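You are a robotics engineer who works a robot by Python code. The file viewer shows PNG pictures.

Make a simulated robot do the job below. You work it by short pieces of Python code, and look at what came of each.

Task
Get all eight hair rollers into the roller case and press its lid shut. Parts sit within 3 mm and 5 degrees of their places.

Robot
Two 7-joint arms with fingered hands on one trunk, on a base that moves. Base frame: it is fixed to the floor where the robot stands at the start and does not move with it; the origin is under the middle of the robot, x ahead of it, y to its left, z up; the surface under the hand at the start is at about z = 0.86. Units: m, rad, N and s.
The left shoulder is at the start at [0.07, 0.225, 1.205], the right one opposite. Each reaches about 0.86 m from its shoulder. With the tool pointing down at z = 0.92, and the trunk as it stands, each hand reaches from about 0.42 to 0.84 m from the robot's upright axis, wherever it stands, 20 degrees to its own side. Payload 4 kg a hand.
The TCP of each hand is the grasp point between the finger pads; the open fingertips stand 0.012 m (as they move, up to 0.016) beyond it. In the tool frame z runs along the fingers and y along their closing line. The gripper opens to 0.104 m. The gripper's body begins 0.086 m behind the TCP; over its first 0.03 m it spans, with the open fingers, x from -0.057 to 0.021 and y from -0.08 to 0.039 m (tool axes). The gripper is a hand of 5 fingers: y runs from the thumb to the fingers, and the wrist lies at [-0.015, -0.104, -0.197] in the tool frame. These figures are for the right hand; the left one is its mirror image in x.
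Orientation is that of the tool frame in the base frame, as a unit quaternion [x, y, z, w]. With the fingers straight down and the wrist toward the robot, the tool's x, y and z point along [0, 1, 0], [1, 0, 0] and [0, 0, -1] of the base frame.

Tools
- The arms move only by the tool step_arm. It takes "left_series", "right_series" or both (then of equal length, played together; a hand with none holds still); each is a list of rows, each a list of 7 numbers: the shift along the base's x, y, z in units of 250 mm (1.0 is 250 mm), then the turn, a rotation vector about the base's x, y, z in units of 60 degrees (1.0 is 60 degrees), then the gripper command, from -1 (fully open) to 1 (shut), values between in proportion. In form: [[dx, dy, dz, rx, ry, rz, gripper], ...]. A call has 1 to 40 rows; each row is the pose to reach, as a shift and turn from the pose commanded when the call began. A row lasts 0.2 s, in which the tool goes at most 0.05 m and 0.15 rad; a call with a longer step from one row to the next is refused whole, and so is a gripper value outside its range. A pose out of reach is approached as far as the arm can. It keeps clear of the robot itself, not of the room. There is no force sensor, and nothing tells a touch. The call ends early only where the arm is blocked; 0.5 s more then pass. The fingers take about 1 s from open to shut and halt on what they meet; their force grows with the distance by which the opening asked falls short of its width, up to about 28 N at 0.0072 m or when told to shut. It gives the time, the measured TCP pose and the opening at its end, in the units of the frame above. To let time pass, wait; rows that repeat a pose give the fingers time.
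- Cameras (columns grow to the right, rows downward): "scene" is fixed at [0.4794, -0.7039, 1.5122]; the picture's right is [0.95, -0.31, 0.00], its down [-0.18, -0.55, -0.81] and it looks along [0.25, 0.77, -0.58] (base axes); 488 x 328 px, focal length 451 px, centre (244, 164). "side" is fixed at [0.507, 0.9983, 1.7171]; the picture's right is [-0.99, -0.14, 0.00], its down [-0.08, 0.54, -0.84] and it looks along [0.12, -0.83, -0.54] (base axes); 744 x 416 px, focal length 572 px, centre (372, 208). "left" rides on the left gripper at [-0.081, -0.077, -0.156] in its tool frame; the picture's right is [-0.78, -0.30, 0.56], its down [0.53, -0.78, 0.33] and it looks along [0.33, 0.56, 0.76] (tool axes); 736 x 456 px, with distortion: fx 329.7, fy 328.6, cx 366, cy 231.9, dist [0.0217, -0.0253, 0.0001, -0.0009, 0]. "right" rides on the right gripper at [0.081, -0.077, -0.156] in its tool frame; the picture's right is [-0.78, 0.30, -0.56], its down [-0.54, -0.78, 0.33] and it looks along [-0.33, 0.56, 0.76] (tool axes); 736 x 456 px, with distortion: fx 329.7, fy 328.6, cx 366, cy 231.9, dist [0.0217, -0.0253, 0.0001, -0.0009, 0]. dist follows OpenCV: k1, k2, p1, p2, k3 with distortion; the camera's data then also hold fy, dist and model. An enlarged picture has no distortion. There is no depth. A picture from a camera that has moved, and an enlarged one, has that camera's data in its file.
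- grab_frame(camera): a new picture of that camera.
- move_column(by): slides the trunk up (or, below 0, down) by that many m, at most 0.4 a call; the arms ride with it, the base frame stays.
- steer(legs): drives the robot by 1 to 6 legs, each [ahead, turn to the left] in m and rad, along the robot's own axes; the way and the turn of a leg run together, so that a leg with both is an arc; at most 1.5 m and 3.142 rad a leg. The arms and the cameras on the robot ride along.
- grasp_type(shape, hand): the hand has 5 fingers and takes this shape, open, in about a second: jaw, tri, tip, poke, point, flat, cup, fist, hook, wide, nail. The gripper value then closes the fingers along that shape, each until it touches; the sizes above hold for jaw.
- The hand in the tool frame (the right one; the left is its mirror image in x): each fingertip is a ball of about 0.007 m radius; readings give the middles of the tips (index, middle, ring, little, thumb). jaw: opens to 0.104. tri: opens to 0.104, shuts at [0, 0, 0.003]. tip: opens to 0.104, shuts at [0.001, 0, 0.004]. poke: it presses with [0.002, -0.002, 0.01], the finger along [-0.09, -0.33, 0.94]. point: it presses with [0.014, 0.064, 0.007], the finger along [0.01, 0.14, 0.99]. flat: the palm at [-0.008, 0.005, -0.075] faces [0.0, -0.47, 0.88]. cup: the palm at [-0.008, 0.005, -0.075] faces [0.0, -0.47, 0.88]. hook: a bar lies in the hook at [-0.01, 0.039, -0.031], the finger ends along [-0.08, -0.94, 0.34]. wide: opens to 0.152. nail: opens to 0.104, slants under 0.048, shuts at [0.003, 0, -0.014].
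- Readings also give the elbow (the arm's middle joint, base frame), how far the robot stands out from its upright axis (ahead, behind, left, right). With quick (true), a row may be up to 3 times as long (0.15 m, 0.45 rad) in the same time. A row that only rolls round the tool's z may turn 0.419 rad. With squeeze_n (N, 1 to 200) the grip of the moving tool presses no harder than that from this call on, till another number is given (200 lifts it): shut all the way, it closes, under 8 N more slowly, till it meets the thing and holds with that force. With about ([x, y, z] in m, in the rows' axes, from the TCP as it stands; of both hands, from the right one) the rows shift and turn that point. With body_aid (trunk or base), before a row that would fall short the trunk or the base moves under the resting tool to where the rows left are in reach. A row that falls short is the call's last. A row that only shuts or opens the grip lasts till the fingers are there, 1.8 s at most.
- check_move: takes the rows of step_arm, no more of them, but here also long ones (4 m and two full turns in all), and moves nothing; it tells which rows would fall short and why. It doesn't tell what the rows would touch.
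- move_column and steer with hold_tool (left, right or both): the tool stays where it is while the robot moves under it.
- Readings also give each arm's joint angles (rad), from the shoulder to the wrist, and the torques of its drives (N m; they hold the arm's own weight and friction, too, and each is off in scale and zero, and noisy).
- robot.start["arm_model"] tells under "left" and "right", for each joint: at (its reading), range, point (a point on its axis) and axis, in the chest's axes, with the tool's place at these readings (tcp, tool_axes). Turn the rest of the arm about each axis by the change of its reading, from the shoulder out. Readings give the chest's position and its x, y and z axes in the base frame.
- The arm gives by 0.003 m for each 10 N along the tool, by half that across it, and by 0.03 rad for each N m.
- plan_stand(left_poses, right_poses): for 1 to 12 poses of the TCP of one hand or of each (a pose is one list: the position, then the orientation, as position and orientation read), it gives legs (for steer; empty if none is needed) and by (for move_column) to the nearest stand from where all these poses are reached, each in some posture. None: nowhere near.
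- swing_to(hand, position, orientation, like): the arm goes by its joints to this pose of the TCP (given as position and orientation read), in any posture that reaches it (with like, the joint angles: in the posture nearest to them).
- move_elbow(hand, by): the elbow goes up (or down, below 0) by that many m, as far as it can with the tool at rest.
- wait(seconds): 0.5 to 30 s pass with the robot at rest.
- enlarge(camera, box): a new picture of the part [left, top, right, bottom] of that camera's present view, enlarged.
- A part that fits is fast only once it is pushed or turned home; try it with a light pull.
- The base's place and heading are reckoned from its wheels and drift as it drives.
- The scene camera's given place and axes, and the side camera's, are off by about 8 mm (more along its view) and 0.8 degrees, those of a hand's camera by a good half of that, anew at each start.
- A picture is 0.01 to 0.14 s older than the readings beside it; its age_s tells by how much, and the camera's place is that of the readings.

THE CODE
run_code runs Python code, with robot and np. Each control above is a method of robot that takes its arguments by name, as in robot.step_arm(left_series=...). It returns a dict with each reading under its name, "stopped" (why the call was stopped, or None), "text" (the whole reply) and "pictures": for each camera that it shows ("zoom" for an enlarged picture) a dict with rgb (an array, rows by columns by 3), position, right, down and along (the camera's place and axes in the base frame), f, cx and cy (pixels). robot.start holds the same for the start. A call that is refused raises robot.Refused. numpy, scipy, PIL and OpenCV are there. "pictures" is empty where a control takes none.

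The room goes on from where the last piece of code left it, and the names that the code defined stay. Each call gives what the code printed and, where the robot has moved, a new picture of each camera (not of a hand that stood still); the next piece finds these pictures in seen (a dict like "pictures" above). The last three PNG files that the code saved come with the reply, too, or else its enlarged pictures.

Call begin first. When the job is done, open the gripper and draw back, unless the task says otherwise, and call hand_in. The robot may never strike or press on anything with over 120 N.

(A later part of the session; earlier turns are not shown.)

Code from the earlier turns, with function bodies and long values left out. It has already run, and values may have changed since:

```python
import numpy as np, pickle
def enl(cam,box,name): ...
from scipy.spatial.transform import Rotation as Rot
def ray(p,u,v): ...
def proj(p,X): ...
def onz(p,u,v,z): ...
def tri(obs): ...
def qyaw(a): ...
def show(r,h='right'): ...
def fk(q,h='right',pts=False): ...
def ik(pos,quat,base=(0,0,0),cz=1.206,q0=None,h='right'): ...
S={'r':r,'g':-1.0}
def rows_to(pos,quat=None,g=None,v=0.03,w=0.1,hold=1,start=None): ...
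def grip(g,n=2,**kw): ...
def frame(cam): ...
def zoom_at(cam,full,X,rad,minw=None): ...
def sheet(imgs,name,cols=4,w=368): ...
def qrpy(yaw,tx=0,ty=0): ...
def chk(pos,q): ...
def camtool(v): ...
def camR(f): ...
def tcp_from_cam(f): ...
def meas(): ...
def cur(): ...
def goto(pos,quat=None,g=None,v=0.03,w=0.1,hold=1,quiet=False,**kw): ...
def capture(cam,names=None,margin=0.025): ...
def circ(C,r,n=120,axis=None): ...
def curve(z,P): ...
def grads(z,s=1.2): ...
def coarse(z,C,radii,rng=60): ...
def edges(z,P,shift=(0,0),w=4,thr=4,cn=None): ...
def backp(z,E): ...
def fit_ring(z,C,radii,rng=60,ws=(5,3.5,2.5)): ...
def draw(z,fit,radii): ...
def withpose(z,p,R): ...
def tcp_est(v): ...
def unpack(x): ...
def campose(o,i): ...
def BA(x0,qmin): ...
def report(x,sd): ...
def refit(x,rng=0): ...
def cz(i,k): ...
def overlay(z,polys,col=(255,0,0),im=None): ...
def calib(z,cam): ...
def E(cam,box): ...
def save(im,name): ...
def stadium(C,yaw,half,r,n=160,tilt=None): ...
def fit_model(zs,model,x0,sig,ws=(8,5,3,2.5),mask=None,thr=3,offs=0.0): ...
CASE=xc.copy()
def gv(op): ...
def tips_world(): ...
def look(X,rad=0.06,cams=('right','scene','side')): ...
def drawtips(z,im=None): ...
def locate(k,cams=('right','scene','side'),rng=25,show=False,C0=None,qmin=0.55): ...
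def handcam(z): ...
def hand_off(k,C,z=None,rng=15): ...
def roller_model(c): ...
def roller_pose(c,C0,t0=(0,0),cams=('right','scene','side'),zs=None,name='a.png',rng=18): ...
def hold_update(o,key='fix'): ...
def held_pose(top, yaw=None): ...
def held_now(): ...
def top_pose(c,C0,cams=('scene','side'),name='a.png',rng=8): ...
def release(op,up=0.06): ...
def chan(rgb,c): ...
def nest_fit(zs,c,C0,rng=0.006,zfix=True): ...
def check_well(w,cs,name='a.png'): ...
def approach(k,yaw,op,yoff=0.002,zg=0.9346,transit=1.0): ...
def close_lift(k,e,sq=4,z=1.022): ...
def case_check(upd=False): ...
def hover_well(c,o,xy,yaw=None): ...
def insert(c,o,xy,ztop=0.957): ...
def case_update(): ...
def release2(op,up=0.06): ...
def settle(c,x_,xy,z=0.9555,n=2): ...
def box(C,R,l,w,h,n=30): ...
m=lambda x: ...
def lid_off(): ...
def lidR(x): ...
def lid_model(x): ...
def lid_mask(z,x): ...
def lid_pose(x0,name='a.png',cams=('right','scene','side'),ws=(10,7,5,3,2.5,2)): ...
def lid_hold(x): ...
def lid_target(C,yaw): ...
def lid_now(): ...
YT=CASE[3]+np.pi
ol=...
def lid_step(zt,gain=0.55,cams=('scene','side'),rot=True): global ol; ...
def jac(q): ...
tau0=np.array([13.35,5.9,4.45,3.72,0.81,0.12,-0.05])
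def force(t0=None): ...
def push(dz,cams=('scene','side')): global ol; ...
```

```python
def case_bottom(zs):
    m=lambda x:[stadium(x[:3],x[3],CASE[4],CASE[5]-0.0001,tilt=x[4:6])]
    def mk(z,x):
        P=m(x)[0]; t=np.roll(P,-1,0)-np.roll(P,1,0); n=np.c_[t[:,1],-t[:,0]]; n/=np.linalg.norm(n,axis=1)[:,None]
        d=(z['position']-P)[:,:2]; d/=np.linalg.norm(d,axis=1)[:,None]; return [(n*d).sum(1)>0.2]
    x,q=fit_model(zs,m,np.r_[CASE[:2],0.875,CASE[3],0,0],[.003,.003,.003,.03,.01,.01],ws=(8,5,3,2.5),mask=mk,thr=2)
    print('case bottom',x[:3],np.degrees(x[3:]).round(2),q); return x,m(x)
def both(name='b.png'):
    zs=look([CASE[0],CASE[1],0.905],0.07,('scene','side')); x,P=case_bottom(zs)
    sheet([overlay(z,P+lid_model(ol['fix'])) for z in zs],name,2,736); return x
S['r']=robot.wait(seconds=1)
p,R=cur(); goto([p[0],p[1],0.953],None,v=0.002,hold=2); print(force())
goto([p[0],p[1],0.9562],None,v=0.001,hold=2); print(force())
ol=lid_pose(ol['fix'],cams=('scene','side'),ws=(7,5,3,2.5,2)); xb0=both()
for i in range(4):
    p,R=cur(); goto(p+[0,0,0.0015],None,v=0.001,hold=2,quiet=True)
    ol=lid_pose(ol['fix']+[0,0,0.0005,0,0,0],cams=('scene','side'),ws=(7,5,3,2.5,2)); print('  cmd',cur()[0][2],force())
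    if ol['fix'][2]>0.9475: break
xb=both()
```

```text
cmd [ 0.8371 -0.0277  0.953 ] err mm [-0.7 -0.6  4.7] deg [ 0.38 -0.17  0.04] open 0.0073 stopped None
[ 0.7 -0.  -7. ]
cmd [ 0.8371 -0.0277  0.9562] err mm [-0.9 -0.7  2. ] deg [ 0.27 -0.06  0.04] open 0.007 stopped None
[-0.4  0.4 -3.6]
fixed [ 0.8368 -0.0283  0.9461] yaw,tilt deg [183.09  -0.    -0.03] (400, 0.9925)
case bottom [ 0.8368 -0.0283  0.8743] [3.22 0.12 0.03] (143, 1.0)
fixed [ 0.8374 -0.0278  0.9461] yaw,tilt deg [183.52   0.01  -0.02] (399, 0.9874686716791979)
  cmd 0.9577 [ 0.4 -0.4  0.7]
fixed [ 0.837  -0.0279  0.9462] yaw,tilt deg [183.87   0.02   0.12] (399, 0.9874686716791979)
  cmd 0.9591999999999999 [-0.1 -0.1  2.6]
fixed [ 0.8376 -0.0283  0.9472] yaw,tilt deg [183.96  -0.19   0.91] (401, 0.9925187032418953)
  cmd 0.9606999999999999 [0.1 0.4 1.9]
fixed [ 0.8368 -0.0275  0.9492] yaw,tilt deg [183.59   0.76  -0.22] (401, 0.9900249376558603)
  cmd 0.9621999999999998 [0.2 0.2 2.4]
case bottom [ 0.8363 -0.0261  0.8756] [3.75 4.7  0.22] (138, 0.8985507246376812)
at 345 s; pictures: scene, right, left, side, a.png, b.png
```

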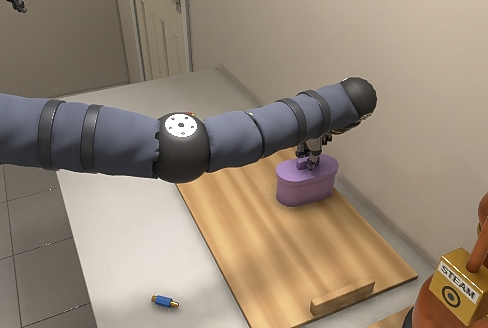

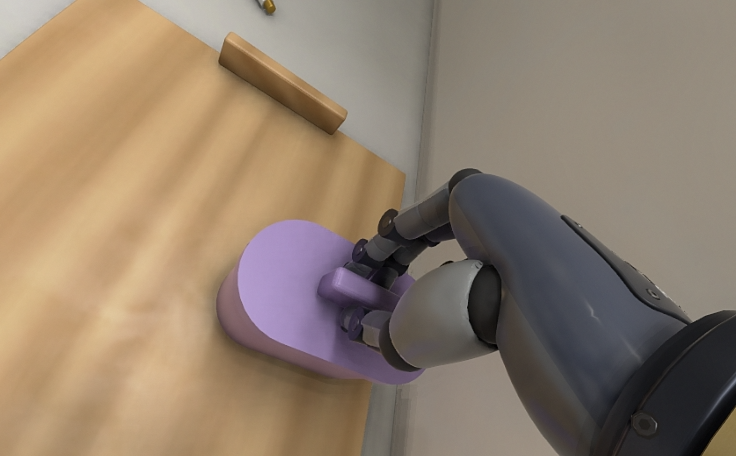

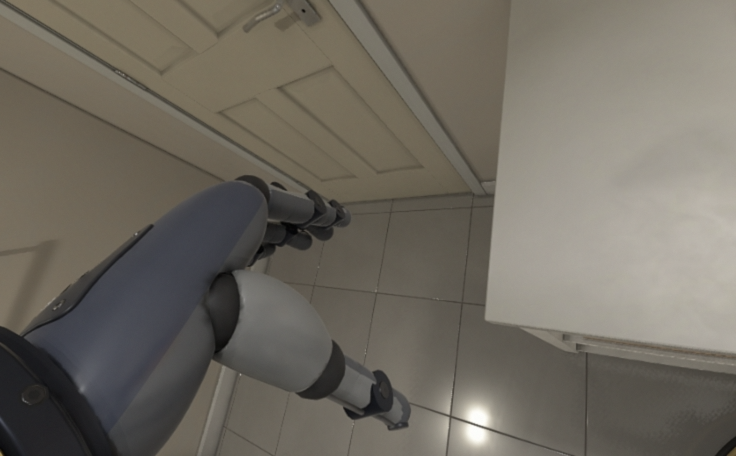

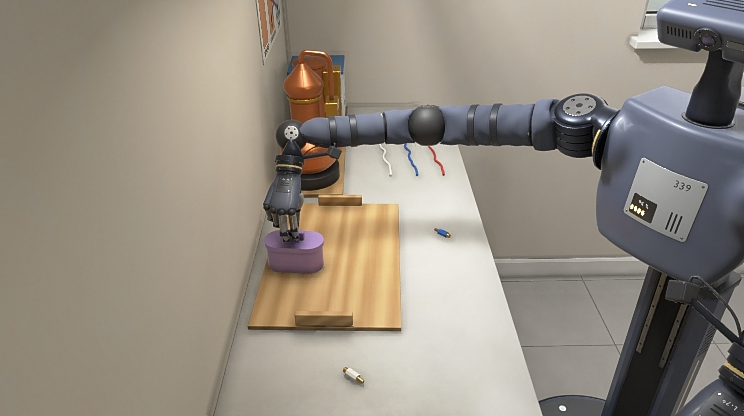

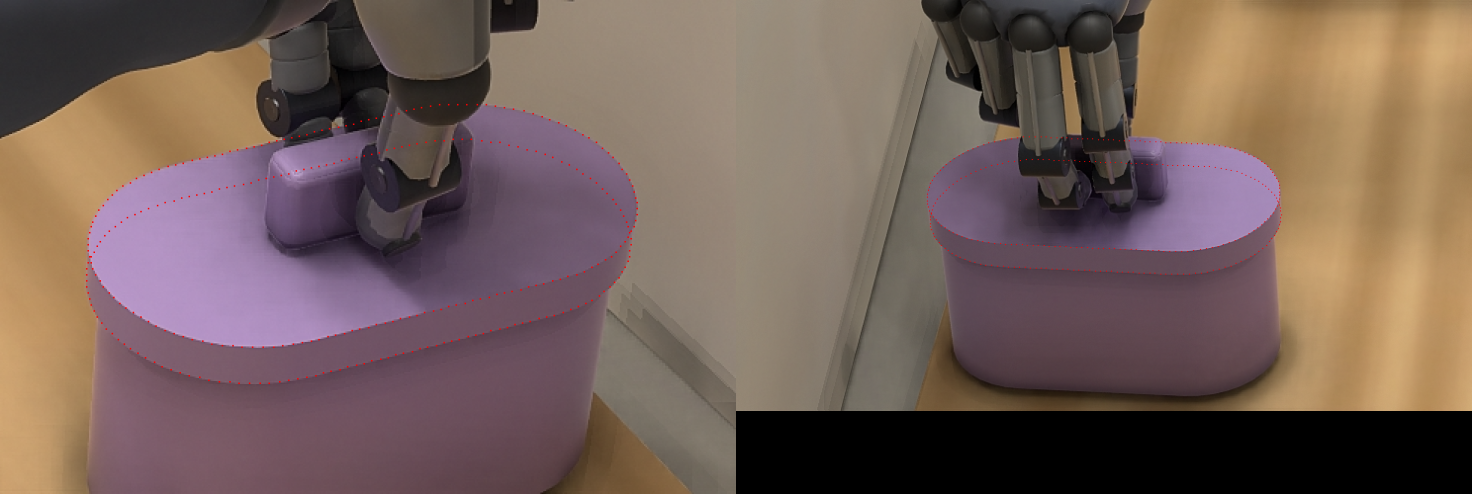

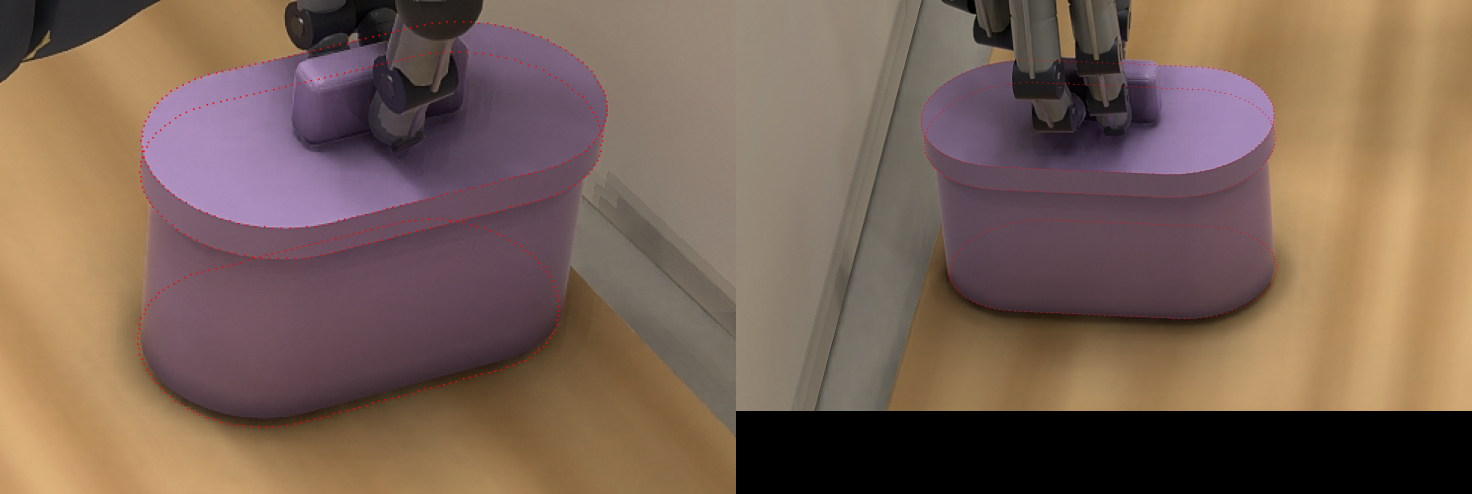

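```python
zs=look([CASE[0],CASE[1],0.885],0.058,('scene','side')); x=ol['fix']
Pb=stadium(x[:3]+lidR(x).apply([0,0,-0.0716]),x[3],CASE[4],CASE[5],tilt=x[4:6])
sheet([overlay(z,[Pb]) for z in zs],'c.png',2,736)
p,R=cur(); goto([p[0],p[1],0.9575],None,v=0.0007,hold=2); print(force())
goto([p[0],p[1],0.950],None,v=0.0015,hold=3); print(force())
goto([p[0],p[1],0.9565],None,v=0.0015,hold=2); print(force())
ol=lid_pose(np.r_[x[:2],0.946,x[3],0,0],cams=('scene','side'),ws=(7,5,3,2.5,2)); xb=both()
```

```text
cmd [ 0.8371 -0.0277  0.9575] err mm [0.2 0.5 0.1] deg [ 0.27 -0.17  0.04] open 0.0071 stopped None
[-1.  -0.  -0.4]
cmd [ 0.8371 -0.0277  0.95  ] err mm [-1.2  1.5  7.9] deg [ 0.5  -0.29  0.04] open 0.0073 stopped None
[ -1.9   0.1 -10.2]
cmd [ 0.8371 -0.0277  0.9565] err mm [ 1.3 -0.4  1.2] deg [ 0.27 -0.17  0.04] open 0.0068 stopped None
[ 0.   0.3 -2.7]
fixed [ 0.838  -0.0285  0.9461] yaw,tilt deg [183.16   0.01  -0.01] (399, 0.9949874686716792)
case bottom [ 0.838  -0.0285  0.8742] [3.3  0.1  0.02] (143, 1.0)
at 353 s; pictures: scene, right, side, c.png, a.png, b.png
```

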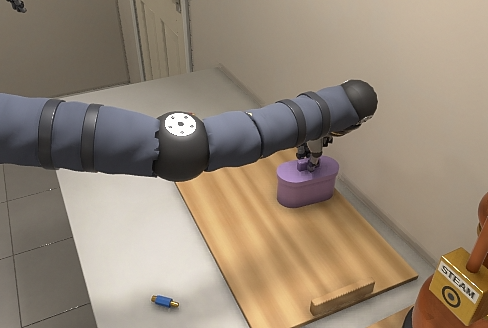

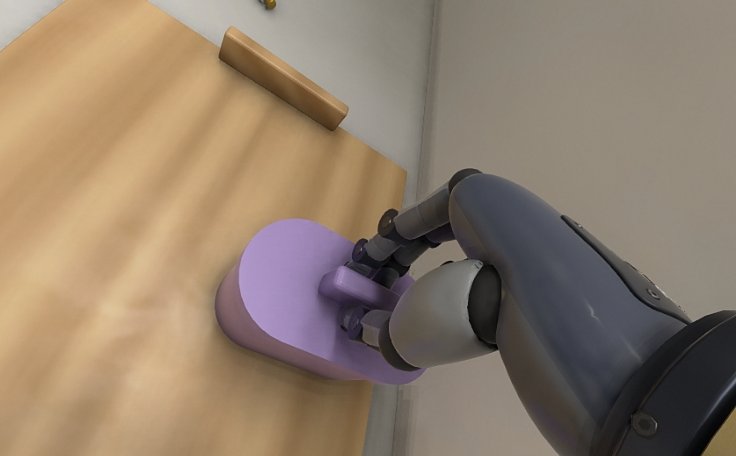

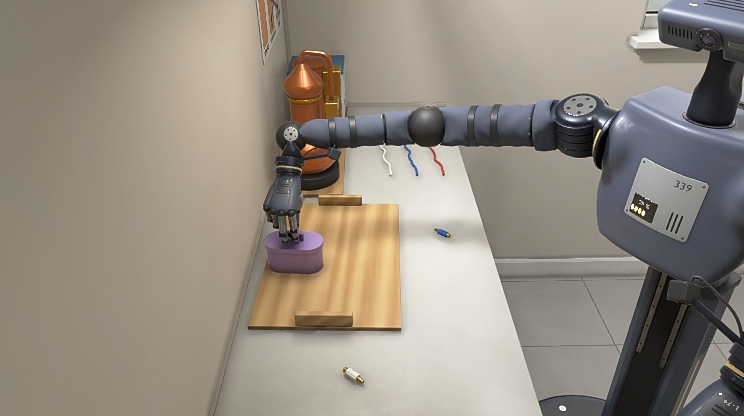

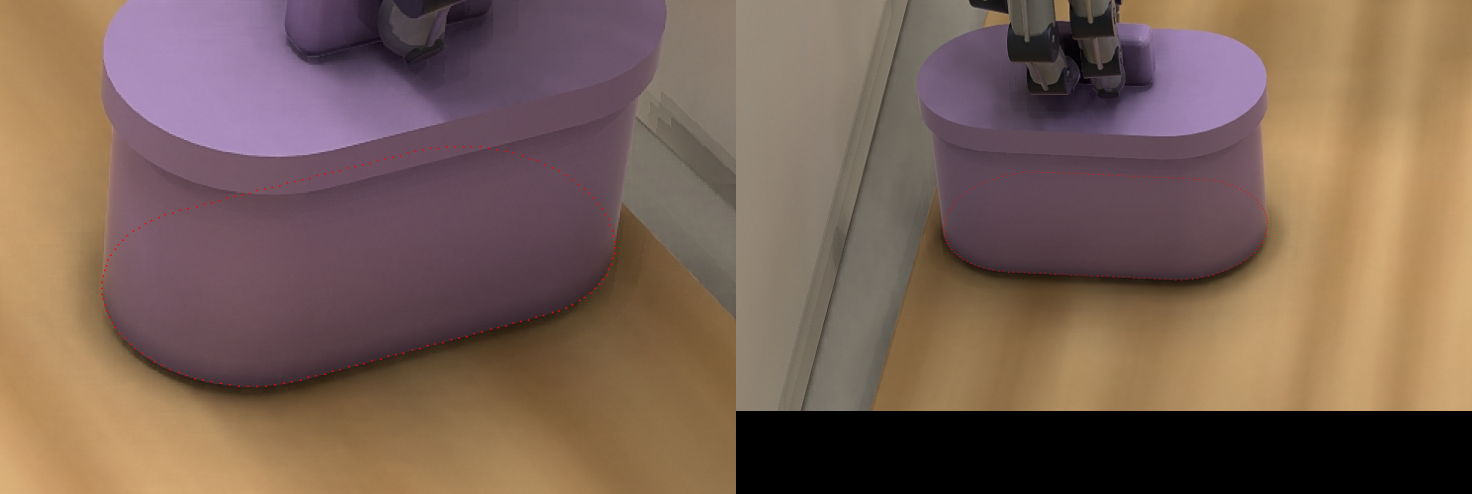

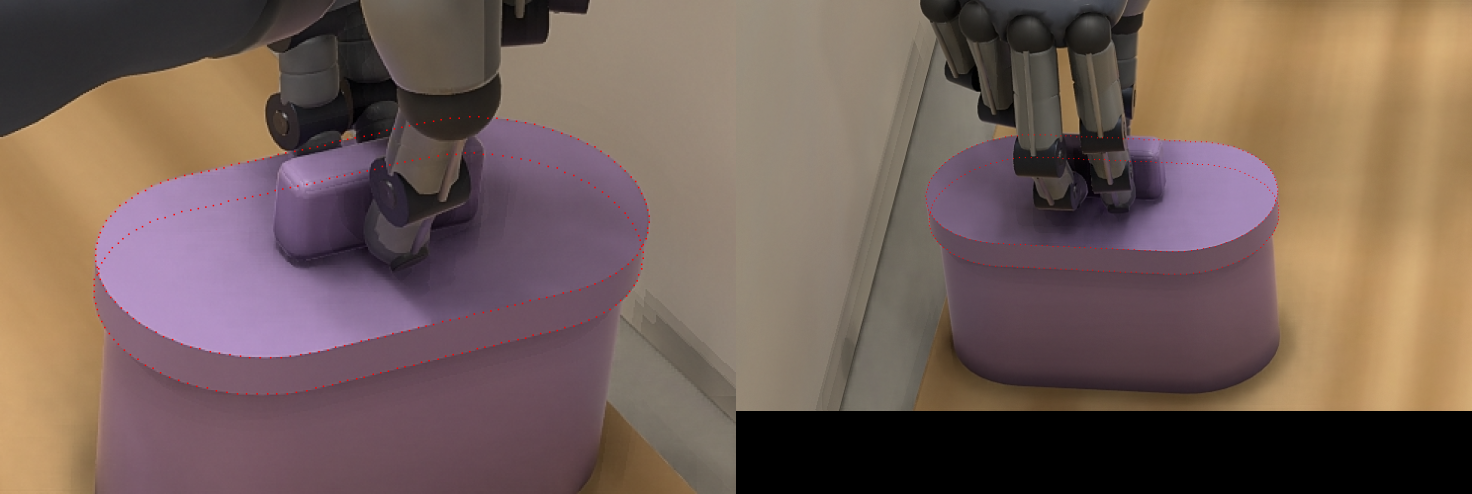

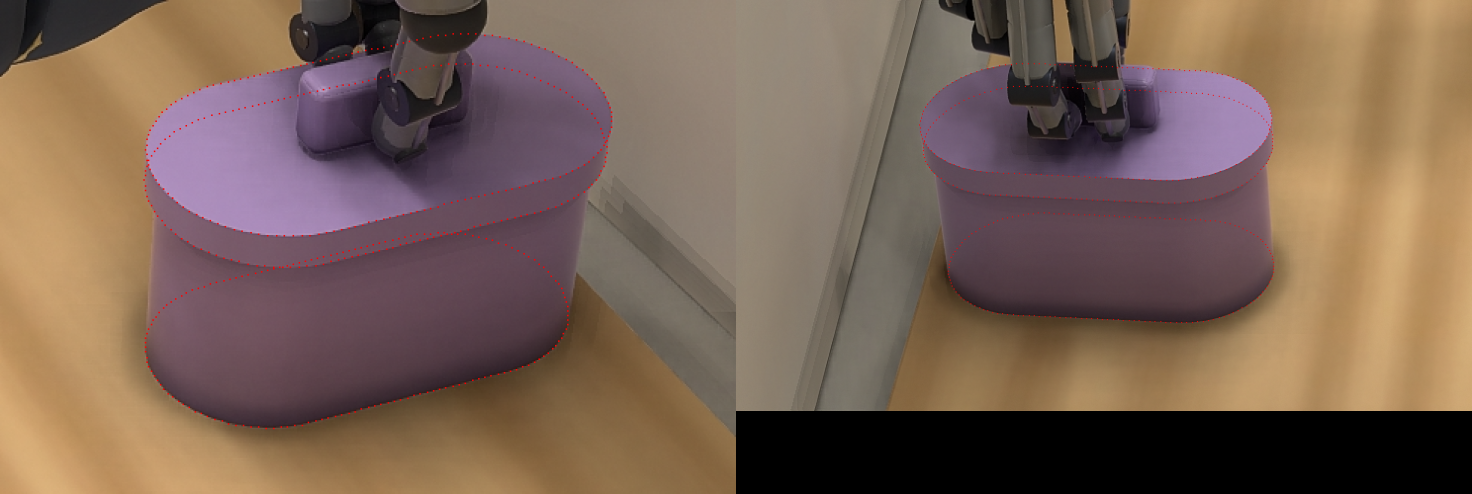

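```python
p,R=cur(); goto([p[0],p[1],0.9578],None,hold=1)
release2(0.04,up=0)
p,R=cur(); goto([p[0],p[1],1.03],None,v=0.012,hold=1)
for pos,q in [([0.76,-0.03,1.08],qrpy(45)),([0.62,0.0,1.12],qrpy(10))]:
    assert chk(pos,q); goto(pos,q,g=-1.0,hold=3)
S['r']=robot.wait(seconds=2)
ol=lid_pose(ol['fix'],ws=(7,5,3,2.5,2)); xb=both()
print('lid - case (mm)',((ol['fix'][:3]-xb[:3])*1000).round(1),'deg',np.degrees(ol['fix'][3]-np.pi-xb[3]).round(2))
```

```text
cmd [ 0.8371 -0.0277  0.9578] err mm [ 1.4 -1.5 -0.3] deg [ 0.27 -0.17  0.04] open 0.0067 stopped None
released 0.0402 [[0.0077, 0.0265, 0.0035], [-0.0086, 0.0264, 0.0042], [0.0, -0.0278, 0.0035]]
cmd [ 0.8371 -0.0277  1.03  ] err mm [-1.1  0.4  0.3] deg [ 0.27 -0.06 -0.07] open 0.0402 stopped None
cmd [ 0.76 -0.03  1.08] err mm [-0.8  0.3  1.1] deg [ 0.12 -0.3   0.23] open 0.102 stopped None
cmd [0.62 0.   1.12] err mm [-1.2  1.   0.5] deg [ 0.24  0.1  -0.02] open 0.102 stopped None
fixed [ 0.8384 -0.0295  0.9461] yaw,tilt deg [183.4    0.01  -0.04] (428, 0.9953271028037384)
hand  [ 0.8382 -0.0303  0.9472] yaw,tilt deg [183.27  -0.18  -0.06] (151, 0.9801324503311258)
case bottom [ 0.8384 -0.0295  0.8743] [3.55 0.09 0.02] (143, 1.0)
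lid - case (mm) [-0.  -0.  71.8] deg -0.14
at 366 s; pictures: scene, right, side, a.png, b.png
```

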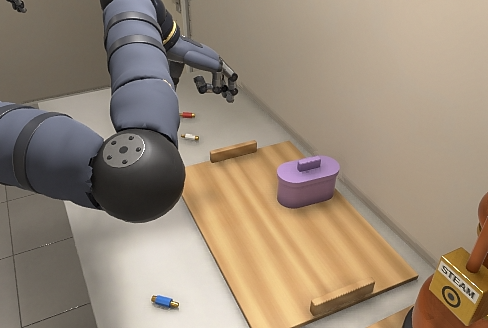

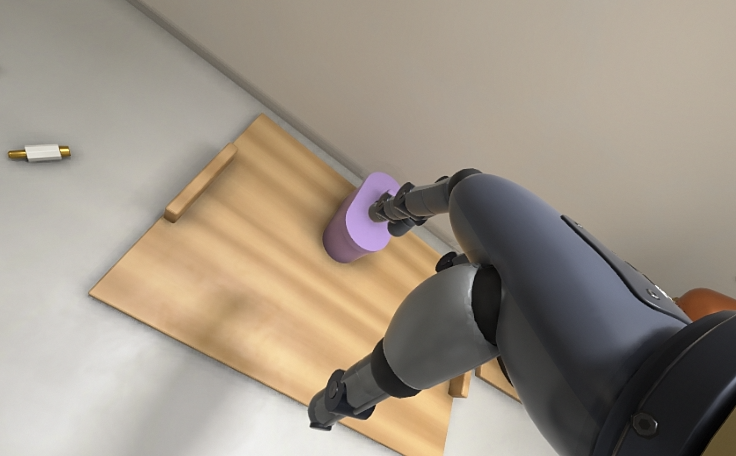

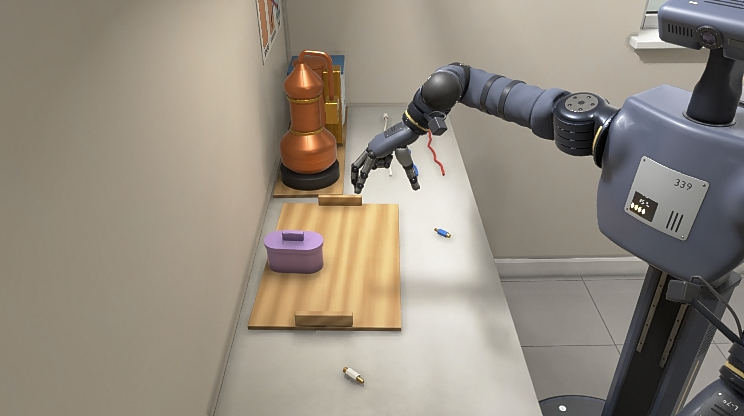

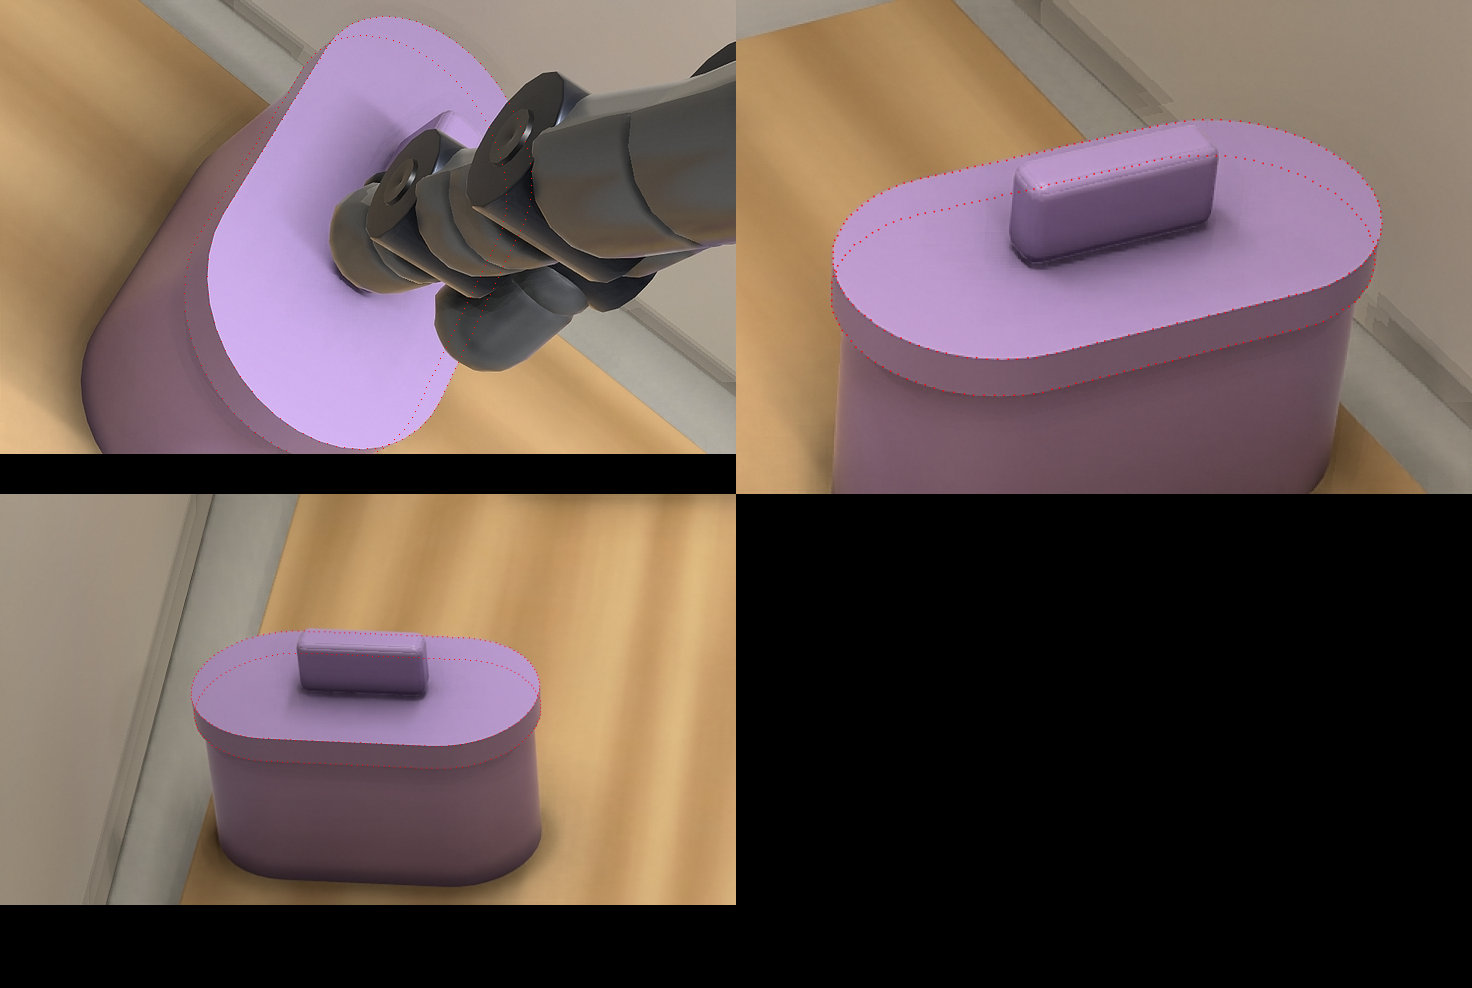

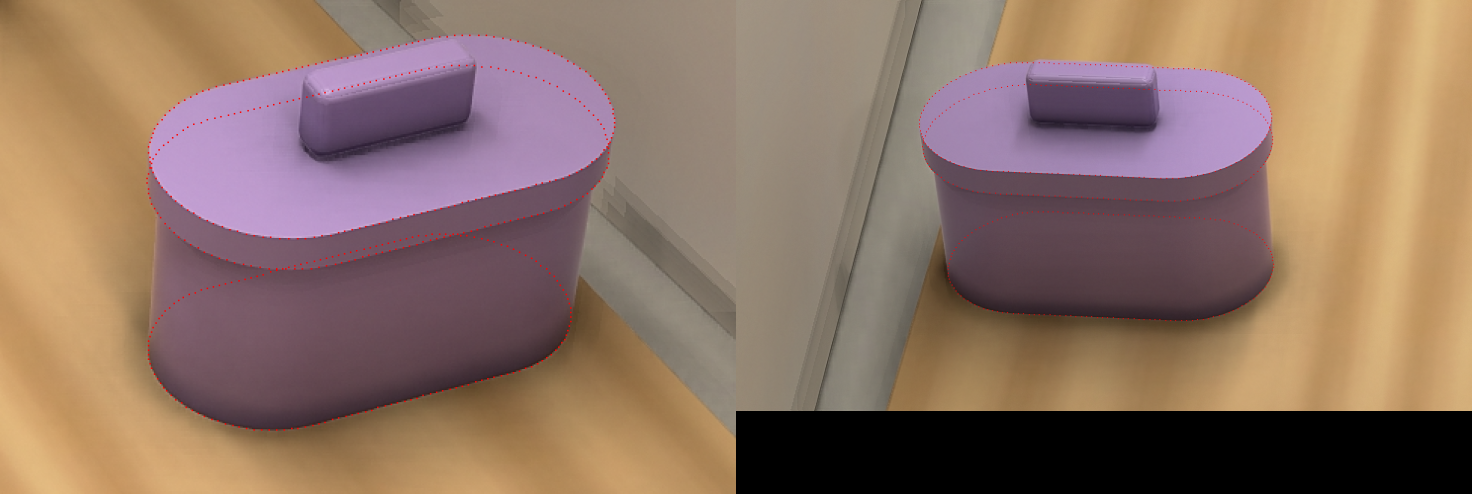

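Request:
hand_in()

```text
Handed in.
```

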